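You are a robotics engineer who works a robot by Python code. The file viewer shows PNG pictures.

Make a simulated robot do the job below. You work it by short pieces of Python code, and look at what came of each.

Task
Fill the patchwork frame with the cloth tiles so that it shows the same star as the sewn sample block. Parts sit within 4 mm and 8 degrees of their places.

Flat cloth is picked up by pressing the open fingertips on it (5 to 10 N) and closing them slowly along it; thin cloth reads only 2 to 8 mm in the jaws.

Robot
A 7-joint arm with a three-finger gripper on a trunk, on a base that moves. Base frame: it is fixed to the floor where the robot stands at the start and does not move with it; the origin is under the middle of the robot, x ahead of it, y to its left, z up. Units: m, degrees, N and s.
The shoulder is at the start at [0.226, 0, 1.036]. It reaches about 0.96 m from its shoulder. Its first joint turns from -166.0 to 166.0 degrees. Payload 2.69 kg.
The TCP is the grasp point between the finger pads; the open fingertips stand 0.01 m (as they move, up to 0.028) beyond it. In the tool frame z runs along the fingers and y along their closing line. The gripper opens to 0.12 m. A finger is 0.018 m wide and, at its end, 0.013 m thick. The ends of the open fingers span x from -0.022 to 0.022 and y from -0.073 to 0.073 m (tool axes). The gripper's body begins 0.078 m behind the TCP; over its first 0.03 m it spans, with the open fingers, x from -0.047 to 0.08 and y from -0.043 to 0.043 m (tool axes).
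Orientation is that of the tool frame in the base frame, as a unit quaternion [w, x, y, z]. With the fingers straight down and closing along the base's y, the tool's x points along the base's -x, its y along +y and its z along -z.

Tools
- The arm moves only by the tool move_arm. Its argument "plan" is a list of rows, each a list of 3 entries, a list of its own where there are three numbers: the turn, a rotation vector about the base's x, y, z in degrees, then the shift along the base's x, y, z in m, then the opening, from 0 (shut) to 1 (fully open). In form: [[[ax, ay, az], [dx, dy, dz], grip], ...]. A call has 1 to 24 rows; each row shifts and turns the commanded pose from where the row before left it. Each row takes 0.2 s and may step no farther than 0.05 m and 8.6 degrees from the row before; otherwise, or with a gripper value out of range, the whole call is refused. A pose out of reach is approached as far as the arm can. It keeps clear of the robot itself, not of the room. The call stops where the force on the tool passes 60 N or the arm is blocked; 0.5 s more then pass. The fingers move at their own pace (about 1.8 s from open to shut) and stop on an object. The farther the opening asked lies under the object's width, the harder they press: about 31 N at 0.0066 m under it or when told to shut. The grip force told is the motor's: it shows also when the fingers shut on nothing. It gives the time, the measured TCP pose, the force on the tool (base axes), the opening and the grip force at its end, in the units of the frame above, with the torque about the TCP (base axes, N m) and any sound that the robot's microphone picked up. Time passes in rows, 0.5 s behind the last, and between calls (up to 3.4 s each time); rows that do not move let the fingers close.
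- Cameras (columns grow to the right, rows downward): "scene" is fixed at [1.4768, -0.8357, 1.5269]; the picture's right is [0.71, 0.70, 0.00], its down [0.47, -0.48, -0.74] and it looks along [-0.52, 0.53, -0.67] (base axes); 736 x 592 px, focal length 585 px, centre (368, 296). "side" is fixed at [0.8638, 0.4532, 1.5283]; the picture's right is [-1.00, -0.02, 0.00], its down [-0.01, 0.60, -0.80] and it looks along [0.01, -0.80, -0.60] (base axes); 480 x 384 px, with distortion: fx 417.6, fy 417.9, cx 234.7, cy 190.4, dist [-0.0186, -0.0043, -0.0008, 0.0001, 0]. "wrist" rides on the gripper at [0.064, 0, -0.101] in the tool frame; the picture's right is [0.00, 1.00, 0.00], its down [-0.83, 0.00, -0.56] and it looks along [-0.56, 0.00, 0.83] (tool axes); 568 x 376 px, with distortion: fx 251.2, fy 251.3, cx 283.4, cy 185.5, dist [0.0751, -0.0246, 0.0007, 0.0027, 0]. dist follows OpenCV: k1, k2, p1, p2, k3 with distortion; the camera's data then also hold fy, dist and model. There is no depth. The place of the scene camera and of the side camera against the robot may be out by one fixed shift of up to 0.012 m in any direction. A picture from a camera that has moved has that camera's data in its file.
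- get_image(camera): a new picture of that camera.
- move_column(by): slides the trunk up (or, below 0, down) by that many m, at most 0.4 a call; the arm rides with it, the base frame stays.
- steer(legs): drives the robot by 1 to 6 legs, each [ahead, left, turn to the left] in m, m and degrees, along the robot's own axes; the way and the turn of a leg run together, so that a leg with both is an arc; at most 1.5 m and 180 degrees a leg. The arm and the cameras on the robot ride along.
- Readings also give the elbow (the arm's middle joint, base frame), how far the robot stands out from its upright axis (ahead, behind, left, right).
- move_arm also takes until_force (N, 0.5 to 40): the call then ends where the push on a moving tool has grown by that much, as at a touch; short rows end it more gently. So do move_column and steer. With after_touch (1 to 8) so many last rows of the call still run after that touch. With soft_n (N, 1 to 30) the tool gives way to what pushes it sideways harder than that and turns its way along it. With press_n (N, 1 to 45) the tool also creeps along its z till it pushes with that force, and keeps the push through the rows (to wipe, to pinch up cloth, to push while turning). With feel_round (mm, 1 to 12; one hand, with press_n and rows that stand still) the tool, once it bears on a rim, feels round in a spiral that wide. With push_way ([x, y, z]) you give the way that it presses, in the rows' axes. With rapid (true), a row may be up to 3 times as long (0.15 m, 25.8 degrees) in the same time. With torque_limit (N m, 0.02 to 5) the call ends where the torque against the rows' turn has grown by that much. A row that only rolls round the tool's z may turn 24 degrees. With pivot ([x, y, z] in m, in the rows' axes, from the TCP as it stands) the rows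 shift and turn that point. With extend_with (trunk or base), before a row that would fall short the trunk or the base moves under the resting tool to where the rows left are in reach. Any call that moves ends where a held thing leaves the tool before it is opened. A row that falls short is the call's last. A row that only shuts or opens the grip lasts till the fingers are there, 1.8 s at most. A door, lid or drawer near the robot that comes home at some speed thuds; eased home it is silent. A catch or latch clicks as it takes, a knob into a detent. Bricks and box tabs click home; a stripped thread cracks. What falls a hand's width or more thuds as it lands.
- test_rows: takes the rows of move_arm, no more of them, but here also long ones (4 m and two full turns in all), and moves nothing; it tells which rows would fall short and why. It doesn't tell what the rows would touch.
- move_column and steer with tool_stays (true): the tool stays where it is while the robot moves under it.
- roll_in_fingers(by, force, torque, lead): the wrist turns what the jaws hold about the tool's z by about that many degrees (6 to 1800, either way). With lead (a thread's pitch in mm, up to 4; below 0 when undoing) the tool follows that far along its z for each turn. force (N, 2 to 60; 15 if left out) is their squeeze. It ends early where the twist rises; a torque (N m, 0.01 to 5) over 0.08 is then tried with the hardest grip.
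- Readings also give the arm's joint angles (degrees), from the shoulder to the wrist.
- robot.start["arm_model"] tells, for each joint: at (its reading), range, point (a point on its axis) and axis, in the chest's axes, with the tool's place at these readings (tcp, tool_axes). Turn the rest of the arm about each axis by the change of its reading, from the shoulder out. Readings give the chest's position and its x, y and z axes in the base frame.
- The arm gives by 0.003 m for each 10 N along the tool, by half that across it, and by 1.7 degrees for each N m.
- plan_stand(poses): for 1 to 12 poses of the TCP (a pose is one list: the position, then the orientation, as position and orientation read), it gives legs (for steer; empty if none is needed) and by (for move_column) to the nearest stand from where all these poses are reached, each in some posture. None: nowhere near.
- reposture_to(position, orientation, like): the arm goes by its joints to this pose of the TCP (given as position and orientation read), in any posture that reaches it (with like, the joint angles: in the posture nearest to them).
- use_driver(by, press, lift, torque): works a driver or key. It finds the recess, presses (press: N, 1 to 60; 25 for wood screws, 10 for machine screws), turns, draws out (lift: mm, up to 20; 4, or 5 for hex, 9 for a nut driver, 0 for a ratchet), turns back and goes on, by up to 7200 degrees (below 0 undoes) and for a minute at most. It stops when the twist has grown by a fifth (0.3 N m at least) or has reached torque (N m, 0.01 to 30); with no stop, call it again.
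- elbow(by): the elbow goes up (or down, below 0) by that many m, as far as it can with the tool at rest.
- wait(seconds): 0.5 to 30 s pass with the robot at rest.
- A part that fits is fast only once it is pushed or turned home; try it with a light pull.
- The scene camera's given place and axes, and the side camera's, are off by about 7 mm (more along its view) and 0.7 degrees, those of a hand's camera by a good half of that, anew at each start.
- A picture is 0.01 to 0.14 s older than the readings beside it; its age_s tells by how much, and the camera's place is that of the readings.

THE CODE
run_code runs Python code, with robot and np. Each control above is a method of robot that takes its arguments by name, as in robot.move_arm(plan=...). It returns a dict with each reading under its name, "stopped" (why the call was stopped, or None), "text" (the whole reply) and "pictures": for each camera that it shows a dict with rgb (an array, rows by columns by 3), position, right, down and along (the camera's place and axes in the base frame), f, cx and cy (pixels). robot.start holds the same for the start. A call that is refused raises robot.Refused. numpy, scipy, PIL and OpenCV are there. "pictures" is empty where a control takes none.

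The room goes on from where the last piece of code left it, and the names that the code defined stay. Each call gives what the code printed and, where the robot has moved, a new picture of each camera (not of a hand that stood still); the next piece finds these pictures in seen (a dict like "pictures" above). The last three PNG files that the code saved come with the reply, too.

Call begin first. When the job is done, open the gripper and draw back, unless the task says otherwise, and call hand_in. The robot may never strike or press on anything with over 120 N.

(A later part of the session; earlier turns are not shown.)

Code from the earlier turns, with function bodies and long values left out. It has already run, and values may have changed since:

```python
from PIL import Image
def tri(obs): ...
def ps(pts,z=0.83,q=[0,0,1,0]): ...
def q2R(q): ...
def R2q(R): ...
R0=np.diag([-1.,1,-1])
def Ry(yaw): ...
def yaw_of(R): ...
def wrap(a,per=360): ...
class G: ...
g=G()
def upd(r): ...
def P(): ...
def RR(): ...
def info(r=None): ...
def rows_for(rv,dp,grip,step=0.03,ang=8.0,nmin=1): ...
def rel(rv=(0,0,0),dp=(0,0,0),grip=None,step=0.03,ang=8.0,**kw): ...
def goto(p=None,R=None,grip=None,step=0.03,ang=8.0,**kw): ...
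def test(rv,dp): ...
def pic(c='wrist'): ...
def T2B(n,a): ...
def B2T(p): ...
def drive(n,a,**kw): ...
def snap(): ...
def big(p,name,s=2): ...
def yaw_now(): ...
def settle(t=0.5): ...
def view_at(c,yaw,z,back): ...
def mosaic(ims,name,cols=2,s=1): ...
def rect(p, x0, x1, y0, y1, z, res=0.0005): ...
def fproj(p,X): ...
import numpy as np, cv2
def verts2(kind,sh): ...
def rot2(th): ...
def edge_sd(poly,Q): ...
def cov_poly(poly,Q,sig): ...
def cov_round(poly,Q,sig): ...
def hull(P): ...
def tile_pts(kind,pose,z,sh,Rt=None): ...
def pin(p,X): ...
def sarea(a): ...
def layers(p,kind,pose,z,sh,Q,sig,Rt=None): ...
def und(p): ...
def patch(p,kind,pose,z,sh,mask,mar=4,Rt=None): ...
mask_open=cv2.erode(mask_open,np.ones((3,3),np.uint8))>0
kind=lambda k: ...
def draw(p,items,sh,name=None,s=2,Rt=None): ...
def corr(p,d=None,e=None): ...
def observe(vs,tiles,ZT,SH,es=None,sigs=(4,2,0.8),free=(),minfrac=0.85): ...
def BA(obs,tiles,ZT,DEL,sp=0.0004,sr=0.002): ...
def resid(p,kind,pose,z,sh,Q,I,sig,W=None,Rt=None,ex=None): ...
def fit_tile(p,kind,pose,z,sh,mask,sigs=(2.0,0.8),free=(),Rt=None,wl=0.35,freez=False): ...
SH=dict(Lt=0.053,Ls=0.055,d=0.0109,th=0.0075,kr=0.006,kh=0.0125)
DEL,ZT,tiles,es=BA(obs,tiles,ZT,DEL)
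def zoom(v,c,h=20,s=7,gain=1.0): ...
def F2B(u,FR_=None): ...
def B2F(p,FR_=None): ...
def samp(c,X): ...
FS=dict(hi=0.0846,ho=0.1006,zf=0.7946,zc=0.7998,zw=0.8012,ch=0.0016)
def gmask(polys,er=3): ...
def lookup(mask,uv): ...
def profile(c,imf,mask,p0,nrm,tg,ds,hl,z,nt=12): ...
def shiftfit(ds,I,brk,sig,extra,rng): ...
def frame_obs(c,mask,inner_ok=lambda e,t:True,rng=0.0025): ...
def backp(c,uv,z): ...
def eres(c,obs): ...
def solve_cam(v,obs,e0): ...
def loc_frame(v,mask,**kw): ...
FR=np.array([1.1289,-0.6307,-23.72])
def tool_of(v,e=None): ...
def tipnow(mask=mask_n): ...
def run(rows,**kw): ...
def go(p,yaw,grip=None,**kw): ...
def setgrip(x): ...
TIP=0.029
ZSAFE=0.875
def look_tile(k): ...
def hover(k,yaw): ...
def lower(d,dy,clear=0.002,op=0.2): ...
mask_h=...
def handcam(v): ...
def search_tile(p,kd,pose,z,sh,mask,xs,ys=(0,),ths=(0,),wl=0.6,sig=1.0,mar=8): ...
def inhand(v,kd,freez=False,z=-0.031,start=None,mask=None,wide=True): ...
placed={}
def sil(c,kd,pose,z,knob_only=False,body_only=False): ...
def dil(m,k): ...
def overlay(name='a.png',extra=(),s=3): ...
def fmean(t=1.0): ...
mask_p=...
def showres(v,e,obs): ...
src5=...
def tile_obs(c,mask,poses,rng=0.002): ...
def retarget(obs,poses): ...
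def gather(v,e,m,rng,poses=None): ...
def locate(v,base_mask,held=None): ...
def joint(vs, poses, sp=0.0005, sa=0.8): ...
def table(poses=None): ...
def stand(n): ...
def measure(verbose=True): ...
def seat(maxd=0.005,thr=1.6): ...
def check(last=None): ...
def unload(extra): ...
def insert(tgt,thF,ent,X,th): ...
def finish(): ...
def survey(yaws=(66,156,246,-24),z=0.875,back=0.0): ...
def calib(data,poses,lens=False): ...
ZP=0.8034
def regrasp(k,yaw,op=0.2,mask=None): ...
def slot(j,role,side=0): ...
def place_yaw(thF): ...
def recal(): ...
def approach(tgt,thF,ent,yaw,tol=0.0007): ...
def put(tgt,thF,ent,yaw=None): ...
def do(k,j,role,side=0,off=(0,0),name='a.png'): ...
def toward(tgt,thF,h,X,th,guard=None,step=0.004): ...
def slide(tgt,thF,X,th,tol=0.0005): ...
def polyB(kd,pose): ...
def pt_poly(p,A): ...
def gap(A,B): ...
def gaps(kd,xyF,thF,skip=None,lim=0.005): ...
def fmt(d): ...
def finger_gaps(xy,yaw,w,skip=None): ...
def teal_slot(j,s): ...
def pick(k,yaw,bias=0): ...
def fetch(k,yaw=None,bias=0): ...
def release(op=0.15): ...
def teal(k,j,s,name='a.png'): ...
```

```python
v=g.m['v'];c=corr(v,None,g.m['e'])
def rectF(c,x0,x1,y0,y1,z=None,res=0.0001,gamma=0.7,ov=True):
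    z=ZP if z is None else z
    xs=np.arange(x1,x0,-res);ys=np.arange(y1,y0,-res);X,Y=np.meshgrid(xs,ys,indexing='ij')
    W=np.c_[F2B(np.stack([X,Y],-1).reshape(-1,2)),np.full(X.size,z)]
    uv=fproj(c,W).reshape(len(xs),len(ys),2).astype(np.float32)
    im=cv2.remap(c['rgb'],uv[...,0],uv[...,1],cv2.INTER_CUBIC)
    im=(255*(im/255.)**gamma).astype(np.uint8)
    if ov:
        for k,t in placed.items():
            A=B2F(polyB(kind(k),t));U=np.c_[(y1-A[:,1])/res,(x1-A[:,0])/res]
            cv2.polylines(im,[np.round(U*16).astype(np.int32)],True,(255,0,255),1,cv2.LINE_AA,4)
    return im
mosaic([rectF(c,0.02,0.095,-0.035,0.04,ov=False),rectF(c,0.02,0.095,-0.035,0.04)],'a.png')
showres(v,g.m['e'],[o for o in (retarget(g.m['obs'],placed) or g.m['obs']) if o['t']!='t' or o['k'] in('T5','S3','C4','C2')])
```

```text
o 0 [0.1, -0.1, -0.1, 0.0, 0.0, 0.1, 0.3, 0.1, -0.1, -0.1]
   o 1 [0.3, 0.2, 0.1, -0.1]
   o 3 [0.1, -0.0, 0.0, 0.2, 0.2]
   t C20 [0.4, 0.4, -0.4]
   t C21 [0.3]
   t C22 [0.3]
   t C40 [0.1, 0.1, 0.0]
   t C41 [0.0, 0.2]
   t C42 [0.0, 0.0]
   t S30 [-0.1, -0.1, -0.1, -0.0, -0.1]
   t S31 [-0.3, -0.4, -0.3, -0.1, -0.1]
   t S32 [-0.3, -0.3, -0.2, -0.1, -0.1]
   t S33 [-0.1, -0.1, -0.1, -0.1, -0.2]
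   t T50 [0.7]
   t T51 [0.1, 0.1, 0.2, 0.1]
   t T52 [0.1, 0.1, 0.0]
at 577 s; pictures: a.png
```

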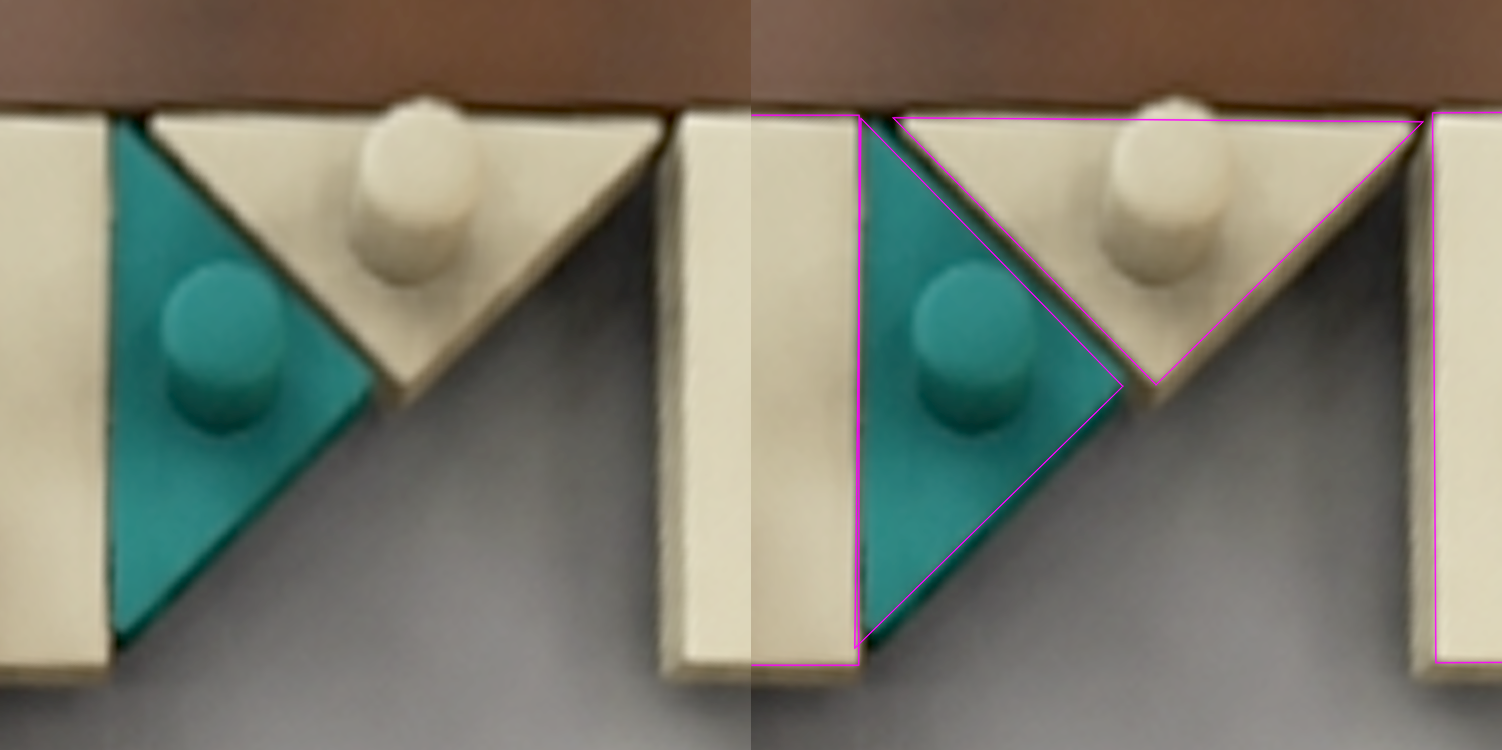

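```python
s5=src5.replace("q=pk[0];s=","q=pk[0]\n                if k[0] in 'TR' and D[q].sum()>-3 and any(pt_poly(pc+0.002*nrm,polyB(kind(k2),t2))<0.001 for k2,t2 in poses.items() if k2!=k and np.linalg.norm(t2[:2]-pc)<0.05): continue\n                s=")
exec(s5)
placed['T5']=np.r_[F2B([0.0569,0.0179]),placed['T5'][2]];placed['C2']=np.r_[F2B([-0.0005,0.0722]),FR[2]-90.3]
def check(last=None):
    setgrip(1.0);settle();v=snap()
    e,sd,obs,r=locate(v,mask_open)
    sp={k:(0.0005 if k==last else 0.00017) for k in placed}
    np_,es_=joint([(v,e,obs)],placed,sp)
    mv={k:round(float(np.linalg.norm(np_[k][:2]-placed[k][:2])*1e3),1) for k in placed}
    placed.update(np_);g.m=dict(v=v,e=es_[0],obs=obs)
    print(' check n',len(obs),'r %.2f'%(np.median(abs(r))*1e3),'changed',{k:x for k,x in mv.items() if x>0.3},end=' ');table({last:placed[last]} if last else None)
def measure(verbose=True):
    settle();v=snap();h=g.held
    o=inhand(v,h['kd'],z=h['z'],start=h['pose'],wide=False)
    dh=(o['pose']-h['pose'])*[1e3,1e3,1]
    e,sd,obs,r=locate(v,mask_h,h);p,R=tool_of(v,e)
    X=p+R@R0@np.r_[h['pose'][:2],h['z']];th=yaw_of(R)+h['pose'][2]
    g.m=dict(v=v,e=e,X=X,th=th,R=R,obs=obs,dh=dh)
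    if verbose: print(' at %.1f %.1f'%tuple(B2F(X)*1e3),'th %.1f'%wrap(th-FR[2]),'h %.1f'%((X[2]-ZP)*1e3),'n',len(obs),'r %.2f'%(np.median(abs(r))*1e3),'dh %.1f %.1f %.1f'%tuple(dh),'F',g.r['force'])
    return X,th
teal('T6',0,-1)
```

```text
target [ 55.7 -16.6] 90.0 gaps {'S4': 0.6, 'C4': 0.7, 'T5': 3.5, 'rim': 2.0} entry {'S4': 1.9, 'C4': 1.9, 'T5': 4.3}
T6 fit-map [ 2.2 -1.2 -0.1] rms 3.5 frac 1.01 move [ 2.  -0.4] -5.6
 pre [  0.3   1.2 -95. ] dz 0.0 rms 4.5;
 held [  1.09   0.92 -96.56] z -31.8 rms 4.3 w 0.0098 18.5
 finger gaps {'C4': 2.1, 'T5': 5.2}
 at 52.8 -14.5 th 89.8 h 26.2 n 90 r 0.19 dh -0.2 -0.0 0.0 F [0.1, -0.2, -0.5]
 at 54.3 -14.8 th 89.9 h 13.0 n 86 r 0.18 dh 0.2 0.1 1.3 F [0.5, 0.0, -0.5]
 at 53.1 -15.3 th 89.9 h 12.0 n 86 r 0.18 dh 0.1 0.1 0.8 F [0.3, -0.4, 0.2]
 seated after 4.5 mm [ 1.  -0.8  1.7]
 at 53.0 -15.5 th 90.0 h 0.1 n 90 r 0.14 dh -0.7 0.7 -2.0 F [0.6, -0.6, 2.8]
 recal dz 0.1 -> [ 53.  -15.5] th 90.0
 at 55.5 -16.4 th 89.9 h 0.9 n 88 r 0.16 dh 0.5 0.6 -1.0 F [0.6, 0.0, 0.4]
 seated after 1.5 mm [ 0.7 -0.3  2.3]
 at 55.4 -16.3 th 90.0 h -0.1 n 89 r 0.14 dh -0.0 0.2 -2.1 F [0.5, -0.7, 2.7]
 fingers to knobs {'C4': 2.4, 'T5': 5.0} sidestep 0.3
 check n 113 r 0.18 changed {'S4': 0.6, 'T6': 0.6} T6(55.0,-16.7,-0.2)
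at 628 s; pictures: scene, wrist, side, a.png
```

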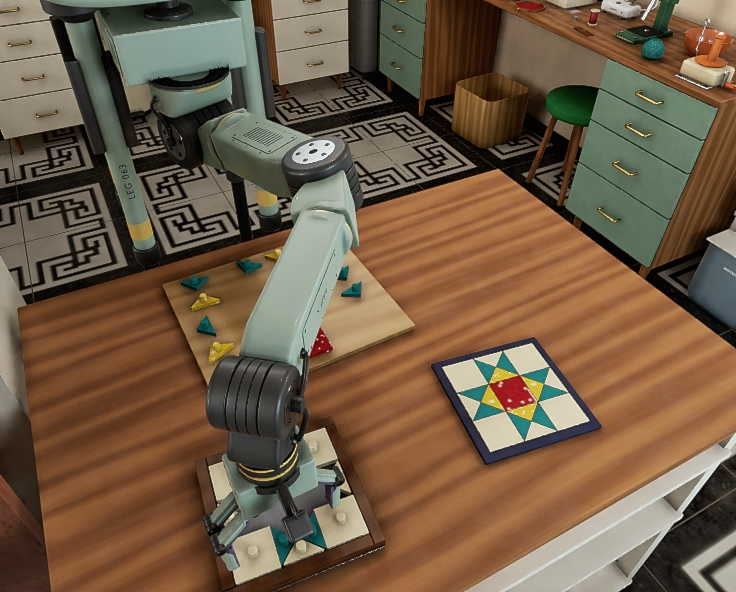

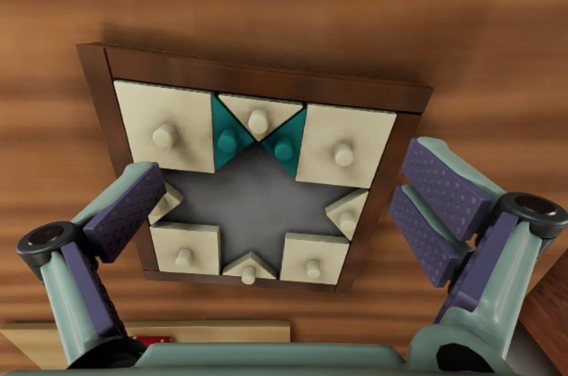

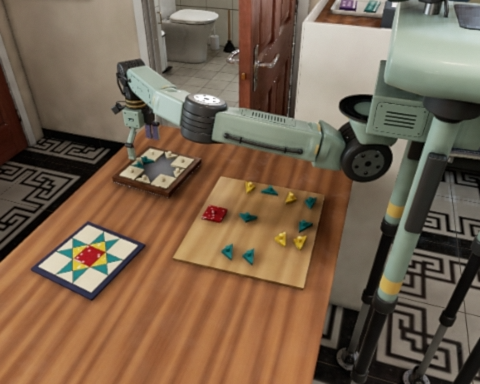

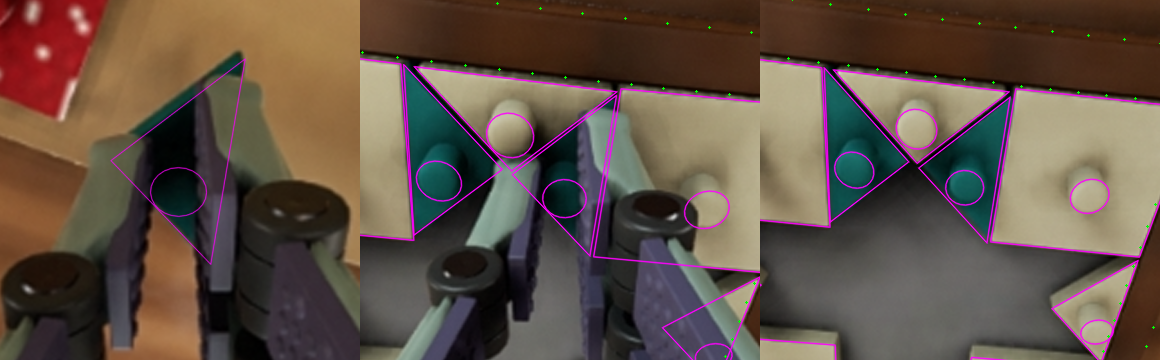

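```python
assert g.held is None
g.ok=False;teal('T4',3,1);g.ok=g.held is None
```

```text
target [ 17.2 -56.6] -180.0 gaps {'S4': 0.7, 'C3': 0.7, 'T6': 2.7, 'rim': 1.1} entry {'S4': 2.0, 'C3': 1.9, 'T6': 1.6, 'rim': 4.1}
T4 fit-map [ 1.8 -0.  -0. ] rms 3.2 frac 1.01 move [-0.8  3. ] 4.4
 pre [ -3.9  -0.2 -85.9] dz 0.4 rms 4.9; pre [ -1.5  -0.  -85.7] dz -0.2 rms 4.6; pre [  1.8   1.2 -84.7] dz 0.1 rms 4.7; pre [ -1.1  -0.1 -85.9] dz 0.1 rms 4.5;
 held [  0.7    0.97 -85.79] z -31.7 rms 3.5 w 0.0101 18.7
 finger gaps {'C3': 2.9}
 at 14.5 -51.8 th -179.9 h 27.0 n 73 r 0.15 dh -0.2 0.1 -0.5 F [-0.5, 0.4, 0.1]
 at 16.0 -53.3 th 179.9 h 25.0 n 74 r 0.16 dh -0.3 -0.1 -1.1 F [-1.0, 0.0, 0.1]
 at 16.4 -53.4 th 179.9 h 13.5 n 76 r 0.15 dh 0.1 -0.0 -0.5 F [-0.8, -0.9, -0.6]
 seated after 5.0 mm [-0.1  2.   3.3]
 at 17.2 -54.0 th 179.9 h -0.6 n 71 r 0.13 dh -0.0 -0.1 -0.4 F [-0.4, 0.2, 2.6]
 recal dz -0.6 -> [ 17.2 -53.7] th 179.9
 at 16.3 -55.7 th 179.9 h -0.0 n 69 r 0.13 dh 0.6 -0.1 0.1 F [2.0, 0.5, 2.2]
 at 16.7 -56.6 th 179.9 h -0.0 n 70 r 0.14 dh 0.4 -0.1 -0.1 F [-1.0, 1.4, 2.7]
 seated after 0.5 mm [-0.1  0.9  2.1]
 at 16.8 -56.8 th 179.9 h -0.0 n 71 r 0.13 dh 0.5 -0.1 0.0 F [0.1, 1.1, 2.3]
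 fingers to knobs {'C3': 2.1} sidestep -0.5
 check n 86 r 0.14 changed {'T6': 1.0} T4(16.6,-56.8,-0.1)
at 688 s; pictures: scene, wrist, side, a.png
```

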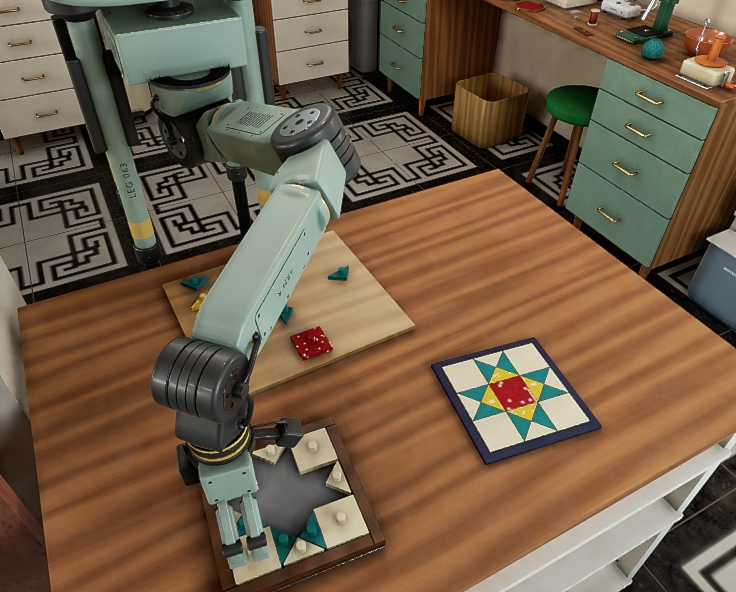

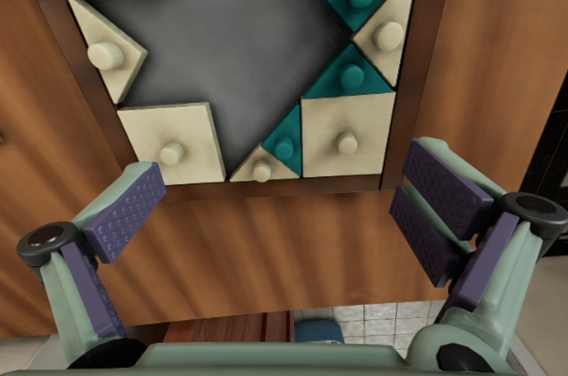

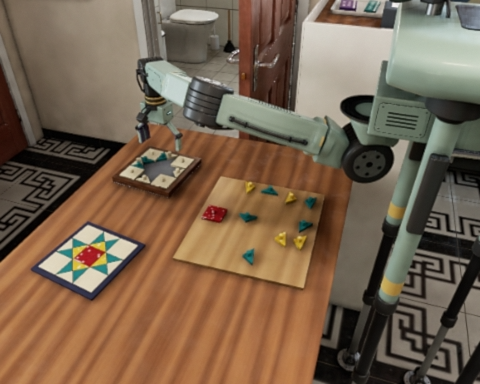

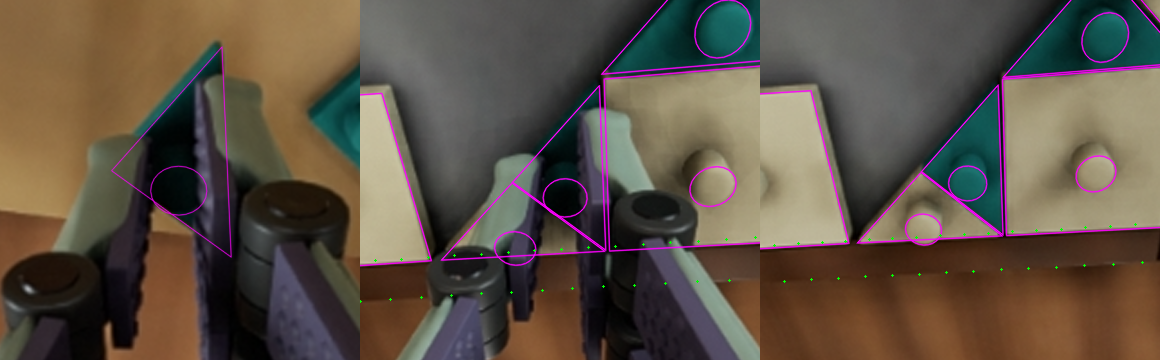

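```python
assert g.ok and g.held is None
g.ok=False;teal('T3',3,-1);g.ok=g.held is None
```

```text
target [-17.5 -56.7] 0.0 gaps {'S2': 0.6, 'C3': 1.9, 'T4': 2.9, 'rim': 1.0} entry {'S2': 1.9, 'C3': 3.1, 'T4': 3.3, 'rim': 4.0}
T3 fit-map [-0.6  0.8 -0. ] rms 3.9 frac 1.01 move [-1.7  1.9] -5.4
 pre [ -1.3   1.6 -94.7] dz -0.4 rms 4.4; pre [ -2.6  -0.1 -94.9] dz -0.1 rms 4.7; pre [  1.2   1.1 -95.3] dz 0.1 rms 4.8; pre [  0.4   0.3 -95.4] dz 0.3 rms 4.8;
 held [  1.13   0.96 -95.94] z -31.5 rms 3.9 w 0.0103 16.4
 finger gaps {'C3': 1.6, 'T4': 5.0}
 at -16.8 -53.9 th 0.3 h 27.6 n 95 r 0.16 dh 0.0 -0.1 0.5 F [-0.1, 1.3, 0.4]
 at -16.1 -53.4 th 0.5 h 11.2 n 90 r 0.17 dh -0.3 0.2 -1.5 F [0.1, 0.5, 0.7]
 seated after 4.0 mm [-0.9 -1.1  1.9]
 at -16.8 -53.0 th -0.0 h 0.4 n 93 r 0.18 dh -2.4 -0.7 -2.6 F [-0.6, -0.7, 2.7]
 recal dz 0.4 -> [-16.8 -52.8] th -0.0
 at -17.4 -56.5 th 0.0 h 0.1 n 88 r 0.20 dh -0.3 0.3 -1.3 F [-0.8, 0.4, 0.4]
 seated after 1.5 mm [0.8 0.6 2.5]
 at -17.4 -56.4 th 0.0 h 0.1 n 87 r 0.18 dh -0.2 0.3 -1.2 F [-0.3, 0.4, 2.0]
 fingers to knobs {'C3': 1.6, 'T4': 5.0} sidestep 1.0
 check n 132 r 0.21 changed {'S3': 0.4, 'S1': 0.4, 'T3': 0.5} T3(-17.0,-56.8,-0.5)
at 747 s; pictures: scene, wrist, side, a.png
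```

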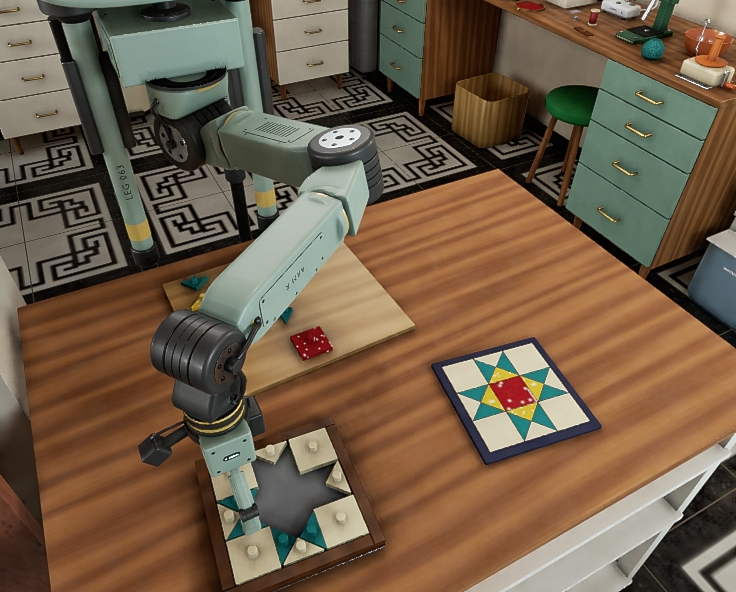

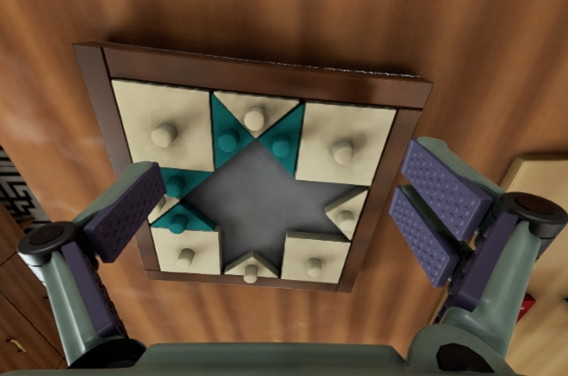

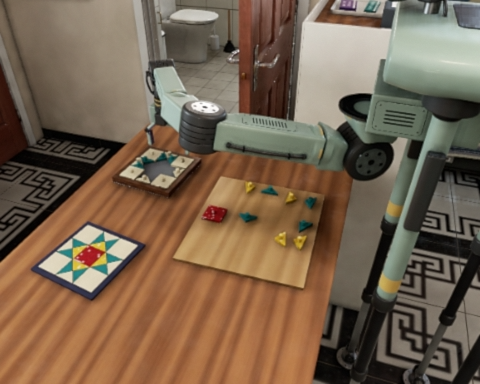

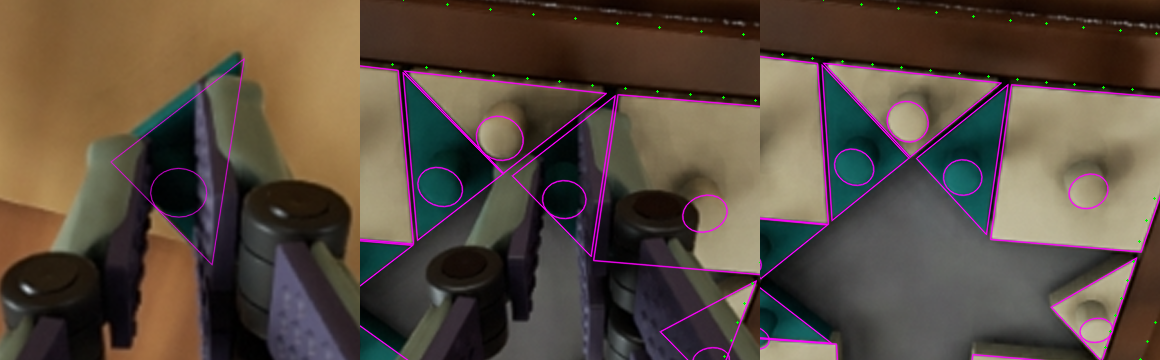

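```python
assert g.ok and g.held is None
g.ok=False;teal('T7',1,1);g.ok=g.held is None
```

```text
target [-17.2  56.5] 0.0 gaps {'S1': 0.6, 'C2': 0.7, 'rim': 1.2} entry {'S1': 1.9, 'C2': 1.9, 'rim': 4.2}
T7 fit-map [ 2.6 -1.1 -0. ] rms 3.4 frac 1.01 move [ 0.1 -0.3] 4.7
 pre [  1.8   1.  -84.6] dz -0.4 rms 4.8; pre [  1.2   1.3 -84.6] dz -0.1 rms 5.1; pre [  0.    0.1 -84.9] dz -0.1 rms 4.8;
 held [  0.79   0.93 -86.37] z -31.9 rms 4.8 w 0.0099 17.7
 finger gaps {'C2': 2.4}
 at -15.9 53.2 th 0.0 h 27.7 n 74 r 0.12 dh -0.7 0.2 -1.2 F [0.7, 0.4, 0.1]
 at -16.4 52.1 th -0.6 h 12.1 n 75 r 0.12 dh 0.0 -0.1 -1.0 F [0.8, 0.1, -0.2]
 at -16.3 52.1 th -0.1 h 12.1 n 76 r 0.10 dh -0.0 -0.1 -1.2 F [-0.3, -0.1, 0.4]
 at -15.6 54.0 th -0.1 h 12.1 n 75 r 0.12 dh 0.2 -0.1 -0.3 F [-0.7, 0.4, 0.3]
 seated after 5.5 mm [0.5 0.4 2.6]
 at -16.0 54.7 th -0.1 h -0.7 n 70 r 0.13 dh 0.9 -0.5 -0.5 F [0.6, 0.0, 1.9]
 recal dz -0.7 -> [-16.1  54.3] th -0.1
 at -17.3 55.9 th -0.1 h 0.1 n 65 r 0.13 dh 0.2 -0.2 -1.7 F [-0.1, -0.1, 0.4]
 seated after 1.5 mm [-0.3 -1.   2.8]
 at -17.4 55.9 th -0.1 h 0.1 n 67 r 0.13 dh 0.2 -0.2 -1.6 F [0.1, -0.5, 3.8]
 at -17.4 55.9 th -0.1 h -0.0 n 63 r 0.10 dh 0.1 -0.3 -2.0 F [0.6, 0.3, 2.4]
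 at -16.3 56.4 th -0.1 h 0.0 n 68 r 0.12 dh 0.8 -0.2 0.1 F [0.9, -0.2, 1.9]
 at -17.4 56.1 th -0.1 h 0.1 n 66 r 0.13 dh -0.2 0.2 -0.7 F [0.9, 0.3, 1.9]
 fingers to knobs {'C2': 1.9} sidestep -0.8
 check n 92 r 0.12 changed {'S1': 0.5, 'C2': 0.4, 'C1': 0.5, 'T7': 0.4} T7(-17.0,56.1,-0.3)
at 814 s; pictures: scene, wrist, side, a.png
```

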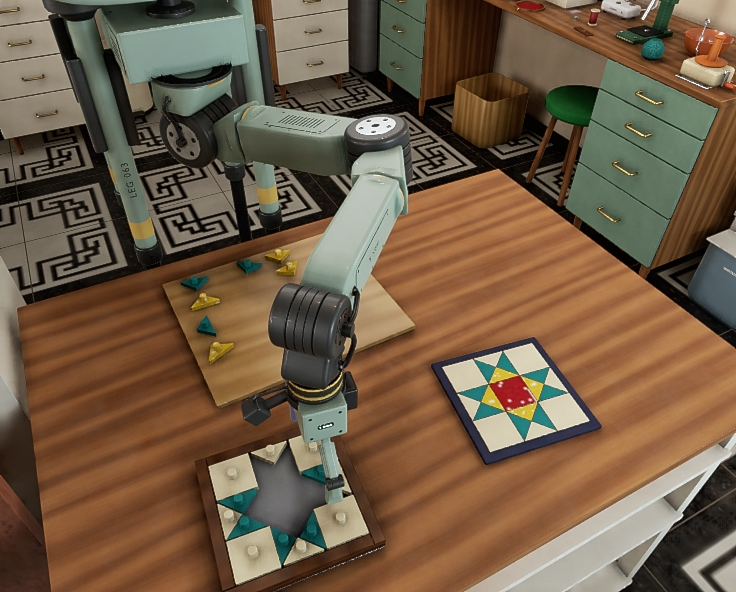

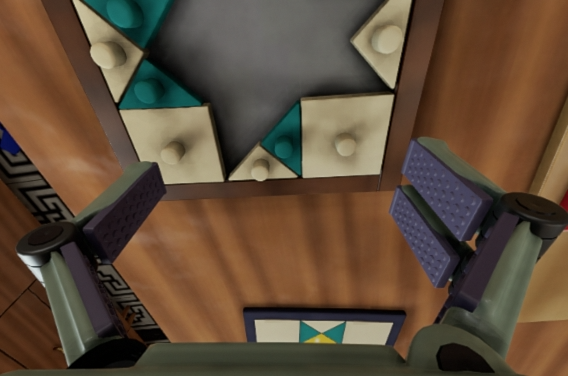

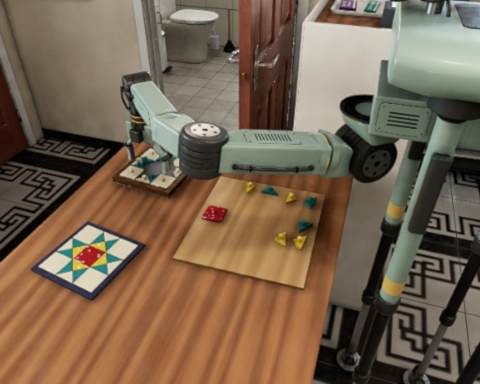

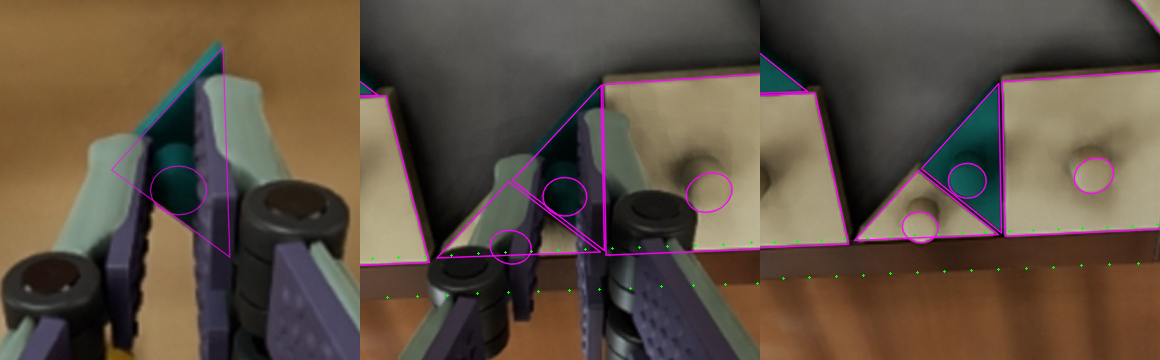

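```python
assert g.ok and g.held is None
g.ok=False;teal('T8',1,-1);g.ok=g.held is None
```

```text
target [17.1 56.7] -180.0 gaps {'S3': 0.7, 'C2': 1.0, 'T5': 3.1, 'T7': 3.0, 'rim': 1.0} entry {'S3': 2.0, 'C2': 2.3, 'T5': 4.1, 'T7': 2.8, 'rim': 4.0}
T8 fit-map [-0.5 -1.1 -0.1] rms 3.5 frac 1.01 move [-0.6 -1.3] -5.1
 pre [ -1.   -0.4 -95. ] dz 0.4 rms 4.7; pre [ -0.3   0.3 -94.8] dz 0.0 rms 4.9;
 held [  0.56   0.51 -93.64] z -31.8 rms 3.4 w 0.0098 18.8
 finger gaps {'C2': 1.1, 'T7': 5.6}
 at 15.1 54.2 th 179.9 h 26.4 n 91 r 0.13 dh -0.4 0.4 0.3 F [0.2, 0.5, 0.5]
 at 16.6 54.8 th -179.9 h 12.7 n 94 r 0.15 dh -0.2 0.3 0.3 F [0.2, 0.4, 0.8]
 at 16.3 53.6 th -179.9 h 12.7 n 94 r 0.13 dh -0.2 0.2 0.2 F [-0.1, -0.1, 0.3]
 seated after 4.0 mm [-0.8 -0.5  2.1]
 at 15.0 54.1 th -179.9 h 0.2 n 97 r 0.13 dh 0.2 0.9 -0.5 F [0.9, 0.6, 1.5]
 recal dz 0.2 -> [15. 54.] th -179.9
 at 16.8 56.4 th -179.9 h 0.1 n 93 r 0.14 dh -0.1 0.5 -1.9 F [-0.1, 0.5, 0.2]
 seated after 1.5 mm [0.5 0.3 2.1]
 at 16.9 56.3 th -179.9 h -0.0 n 93 r 0.13 dh -0.0 0.6 -1.7 F [0.9, -0.2, 2.9]
 fingers to knobs {'C2': 1.6, 'T7': 5.2} sidestep 1.0
 check n 133 r 0.17 changed {'S1': 0.6} T8(16.6,56.2,0.1)
at 874 s; pictures: scene, wrist, side, a.png
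```

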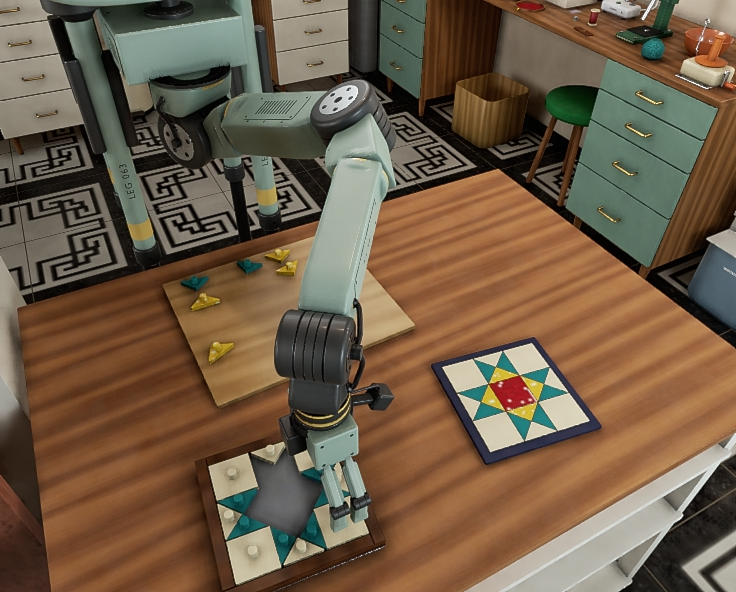

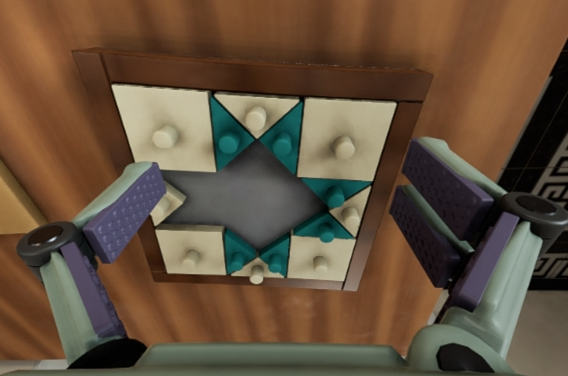

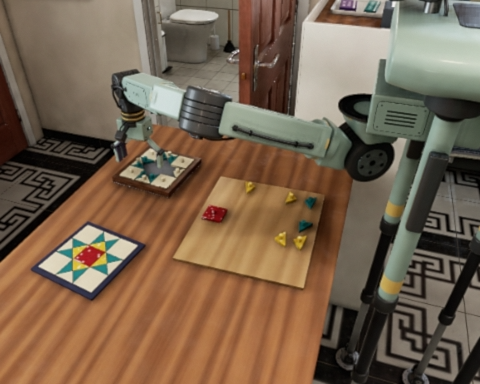

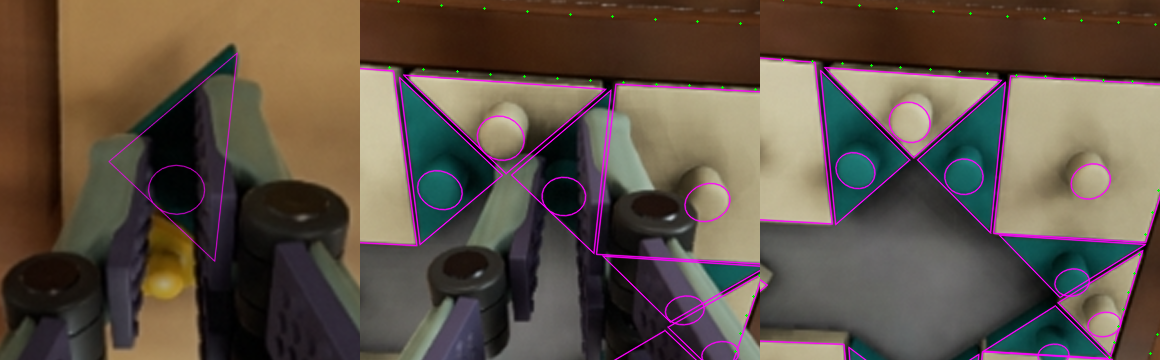

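```python
assert g.ok and g.held is None
g.ok=False;teal('T2',2,1);g.ok=g.held is None
```

```text
target [-56.7 -16.9] 90.0 gaps {'S2': 0.7, 'C1': 1.3, 'T3': 3.6, 'rim': 1.0} entry {'S2': 1.9, 'C1': 2.5, 'T3': 3.5, 'rim': 4.0}
T2 fit-map [-0.8 -1.4  0.1] rms 3.3 frac 1.01 move [-1.8  0.6] 4.8
 pre [ -0.3   0.4 -84.2] dz 0.0 rms 4.5;
 held [  0.37   1.25 -86.39] z -31.8 rms 3.8 w 0.0102 18.6
 finger gaps {'C1': 1.9}
 at -53.0 -15.0 th 90.6 h 28.1 n 88 r 0.15 dh -0.0 -0.1 -0.4 F [0.1, 0.0, -1.0]
 at -54.5 -14.8 th 89.9 h 13.3 n 85 r 0.15 dh -0.1 -0.0 0.1 F [0.4, 0.6, -0.8]
 at -53.6 -15.1 th 89.9 h 12.3 n 83 r 0.13 dh -0.1 0.0 0.1 F [0.4, -1.5, 0.5]
 seated after 3.0 mm [ 0.6 -0.2  2.9]
 at -53.5 -15.2 th 89.9 h 0.4 n 82 r 0.15 dh 0.3 -0.3 -0.2 F [-0.6, 0.2, 2.5]
 recal dz 0.4 -> [-53.7 -15.2] th 89.9
 at -56.2 -17.0 th 89.9 h 0.9 n 76 r 0.14 dh 0.5 -0.7 -1.4 F [0.0, -0.9, 0.0]
 seated after 1.5 mm [0.1 0.2 2.6]
 at -57.0 -16.8 th 89.9 h 0.0 n 79 r 0.15 dh 0.2 -0.6 -1.6 F [0.1, -0.7, 2.0]
 fingers to knobs {'C1': 1.7} sidestep -1.0
 check n 105 r 0.14 changed {'S1': 0.4, 'T3': 0.5, 'T2': 0.8} T2(-57.7,-16.5,0.0)
at 933 s; pictures: scene, wrist, side, a.png
```

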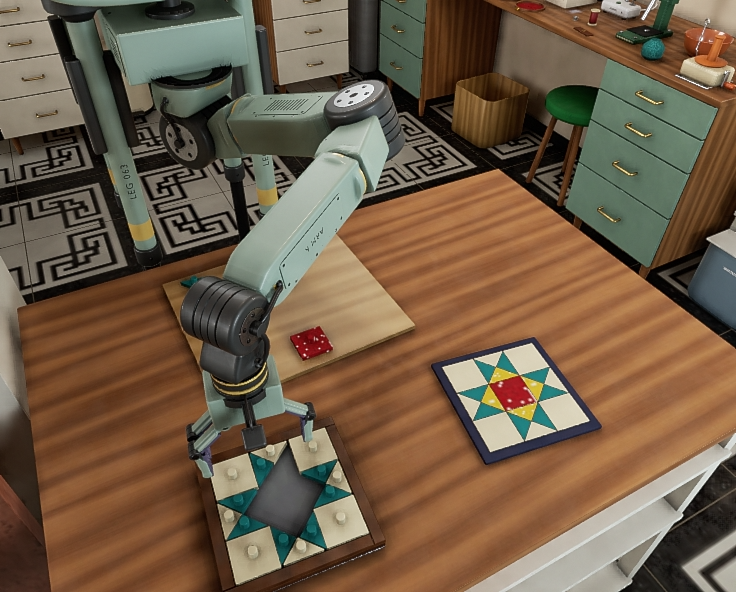

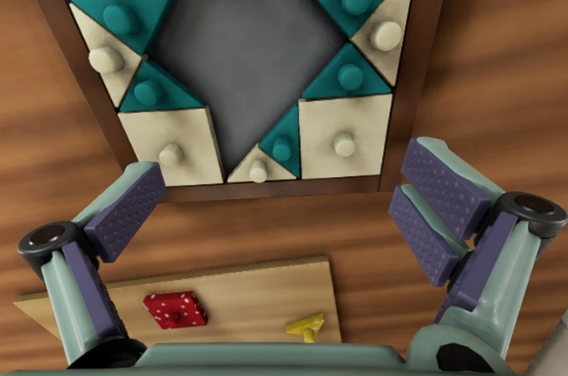

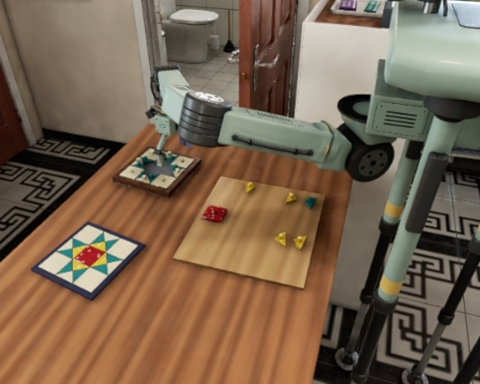

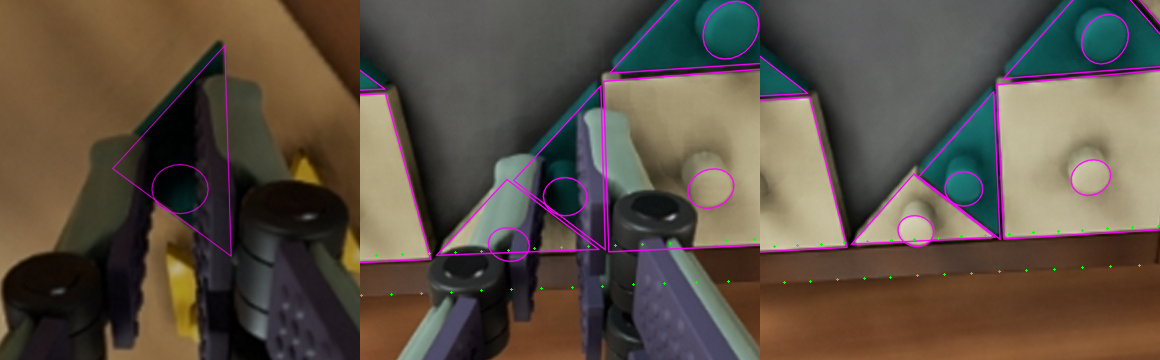

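```python
assert g.ok and g.held is None
g.ok=False;teal('T1',2,-1);g.ok=g.held is None
```

```text
target [-56.7  17.8] -90.0 gaps {'S1': 0.6, 'C1': 0.7, 'T7': 2.4, 'T2': 3.2, 'rim': 1.0} entry {'S1': 1.9, 'C1': 1.9, 'T7': 2.3, 'T2': 4.1, 'rim': 4.0}
T1 fit-map [-0.3 -1.8  0.4] rms 4.0 frac 1.01 move [-1.2 -0.3] -5.0
 pre [ -1.    0.1 -96. ] dz -0.7 rms 4.0; pre [  0.3   1.3 -94.7] dz 0.0 rms 3.9; pre [ -0.6   0.2 -94.9] dz -0.0 rms 3.7;
 held [  0.43   1.1  -92.26] z -31.8 rms 3.3 w 0.01 17.2
 finger gaps {'C1': 0.7, 'T2': 5.1}
 at -55.0 16.2 th -89.5 h 27.8 n 94 r 0.16 dh -0.3 -0.1 -0.6 F [-0.2, -0.5, 0.5]
 at -54.2 15.7 th -90.4 h 25.7 n 93 r 0.17 dh -0.3 0.1 -1.1 F [0.0, -0.7, -0.2]
 at -54.0 16.7 th -90.4 h 12.9 n 97 r 0.17 dh -0.4 0.1 -0.7 F [0.4, -0.1, 0.6]
 seated after 3.5 mm [ 0.7 -0.8  2.7]
 at -53.5 17.3 th -90.4 h -0.3 n 100 r 0.16 dh -1.0 -0.1 -1.1 F [-0.5, -1.2, 2.2]
 recal dz -0.3 -> [-53.6  17.3] th -90.4
 at -55.9 17.3 th -90.4 h 0.0 n 99 r 0.16 dh 0.2 0.6 -1.5 F [-0.2, 0.3, 1.7]
 at -56.9 17.7 th -90.4 h 0.0 n 95 r 0.18 dh -1.2 -0.6 -2.6 F [-0.6, 0.6, 0.0]
 seated after 1.5 mm [-0.5  1.   3.3]
 at -56.9 17.7 th -90.4 h 0.0 n 96 r 0.17 dh -1.1 -0.5 -2.4 F [-0.9, -0.1, 2.1]
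 fingers to knobs {'C1': 0.9, 'T2': 5.2} sidestep 1.7
 check n 144 r 0.17 changed {'C1': 0.5, 'T2': 0.4} T1(-56.7,17.6,-0.4)
at 990 s; pictures: scene, wrist, side, a.png
```

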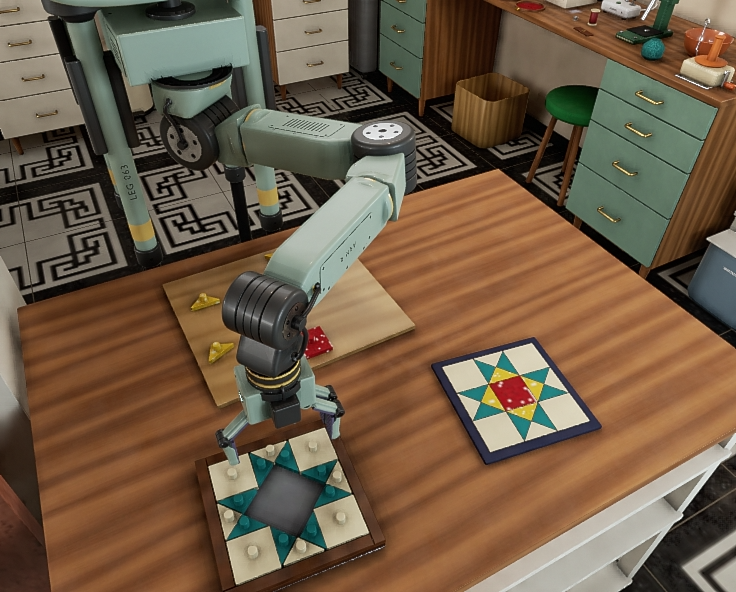

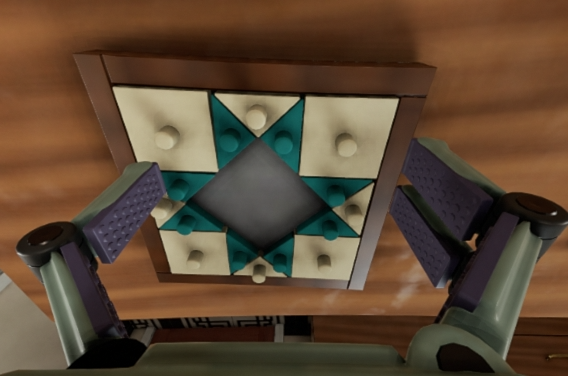

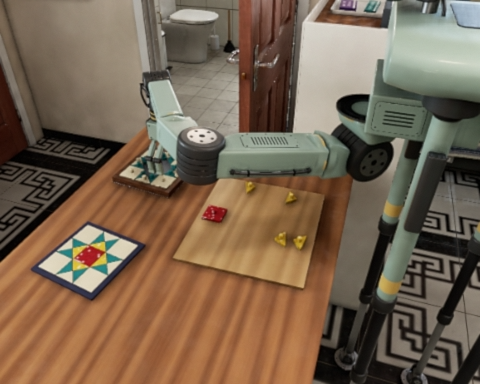

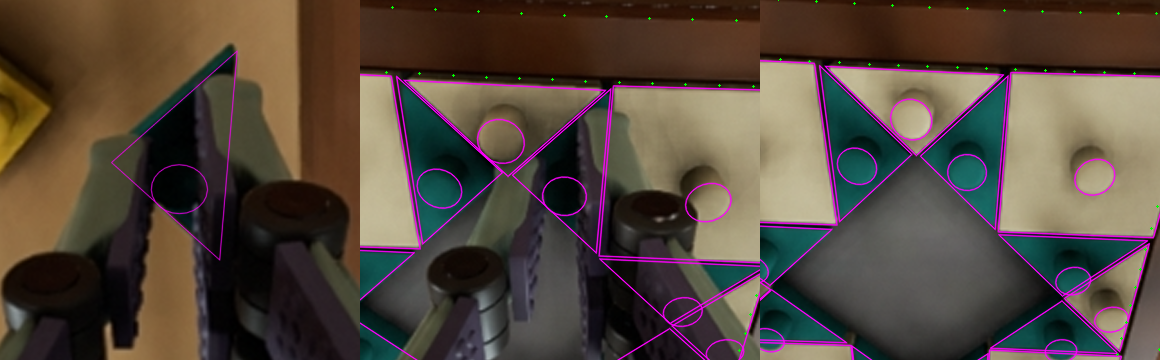

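```python
def resurvey(yaws=(-24,66,156,246),z=0.875,back=0.012):
    sv=survey(yaws=yaws,z=z,back=back);data=[]
    for v in sv:
        e,sd,obs,r=locate(v,mask_open);data.append((v,e,obs))
    np_,es_=joint(data,placed,0.0006);placed.update(np_)
    data=[(v,e,gather(v,e,mask_open,0.0012)) for (v,_,_),e in zip(data,es_)]
    np_,es_=joint(data,placed,0.0005);placed.update(np_);table()
    g.sv=[corr(v,None,e) for v,e in zip(sv,es_)];g.data=[(v,e,o) for (v,_,o),e in zip(data,es_)]
def topview(ov=True,res=0.0002,h=0.105):
    ims=[rectF(c,-h,h,-h,h,res=res,gamma=0.85,ov=ov) for c in g.sv]
    n=ims[0].shape[0];xs=h-np.arange(n)*res;X,Y=np.meshgrid(xs,xs,indexing='ij')
    d=np.array([np.hypot(X-B2F(c['position'])[0],Y-B2F(c['position'])[1]) for c in g.sv]);b=d.argmin(0)
    out=np.zeros_like(ims[0])
    for i,m in enumerate(ims): out[b==i]=m[b==i]
    return out
resurvey()
Image.fromarray(topview()).save('a.png')
```

```text
S3(56.4,57.1,-0.1) S2(-56.8,-56.2,0.3) S1(-56.7,57.0,-0.0) S4(56.6,-56.4,-0.3) C4(72.5,-0.4,-0.4) C3(0.7,-72.8,-0.1) C2(-0.0,72.7,0.1) C1(-72.6,0.6,-0.5) T5(57.4,17.9,-0.4) T6(56.1,-17.6,-0.1) T4(16.8,-57.0,-0.3) T3(-16.7,-57.0,-1.0) T7(-17.0,56.3,-0.0) T8(16.8,56.5,0.0) T2(-56.6,-16.5,-0.7) T1(-56.6,17.5,-0.2)
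at 1002 s; pictures: scene, wrist, side, a.png
```

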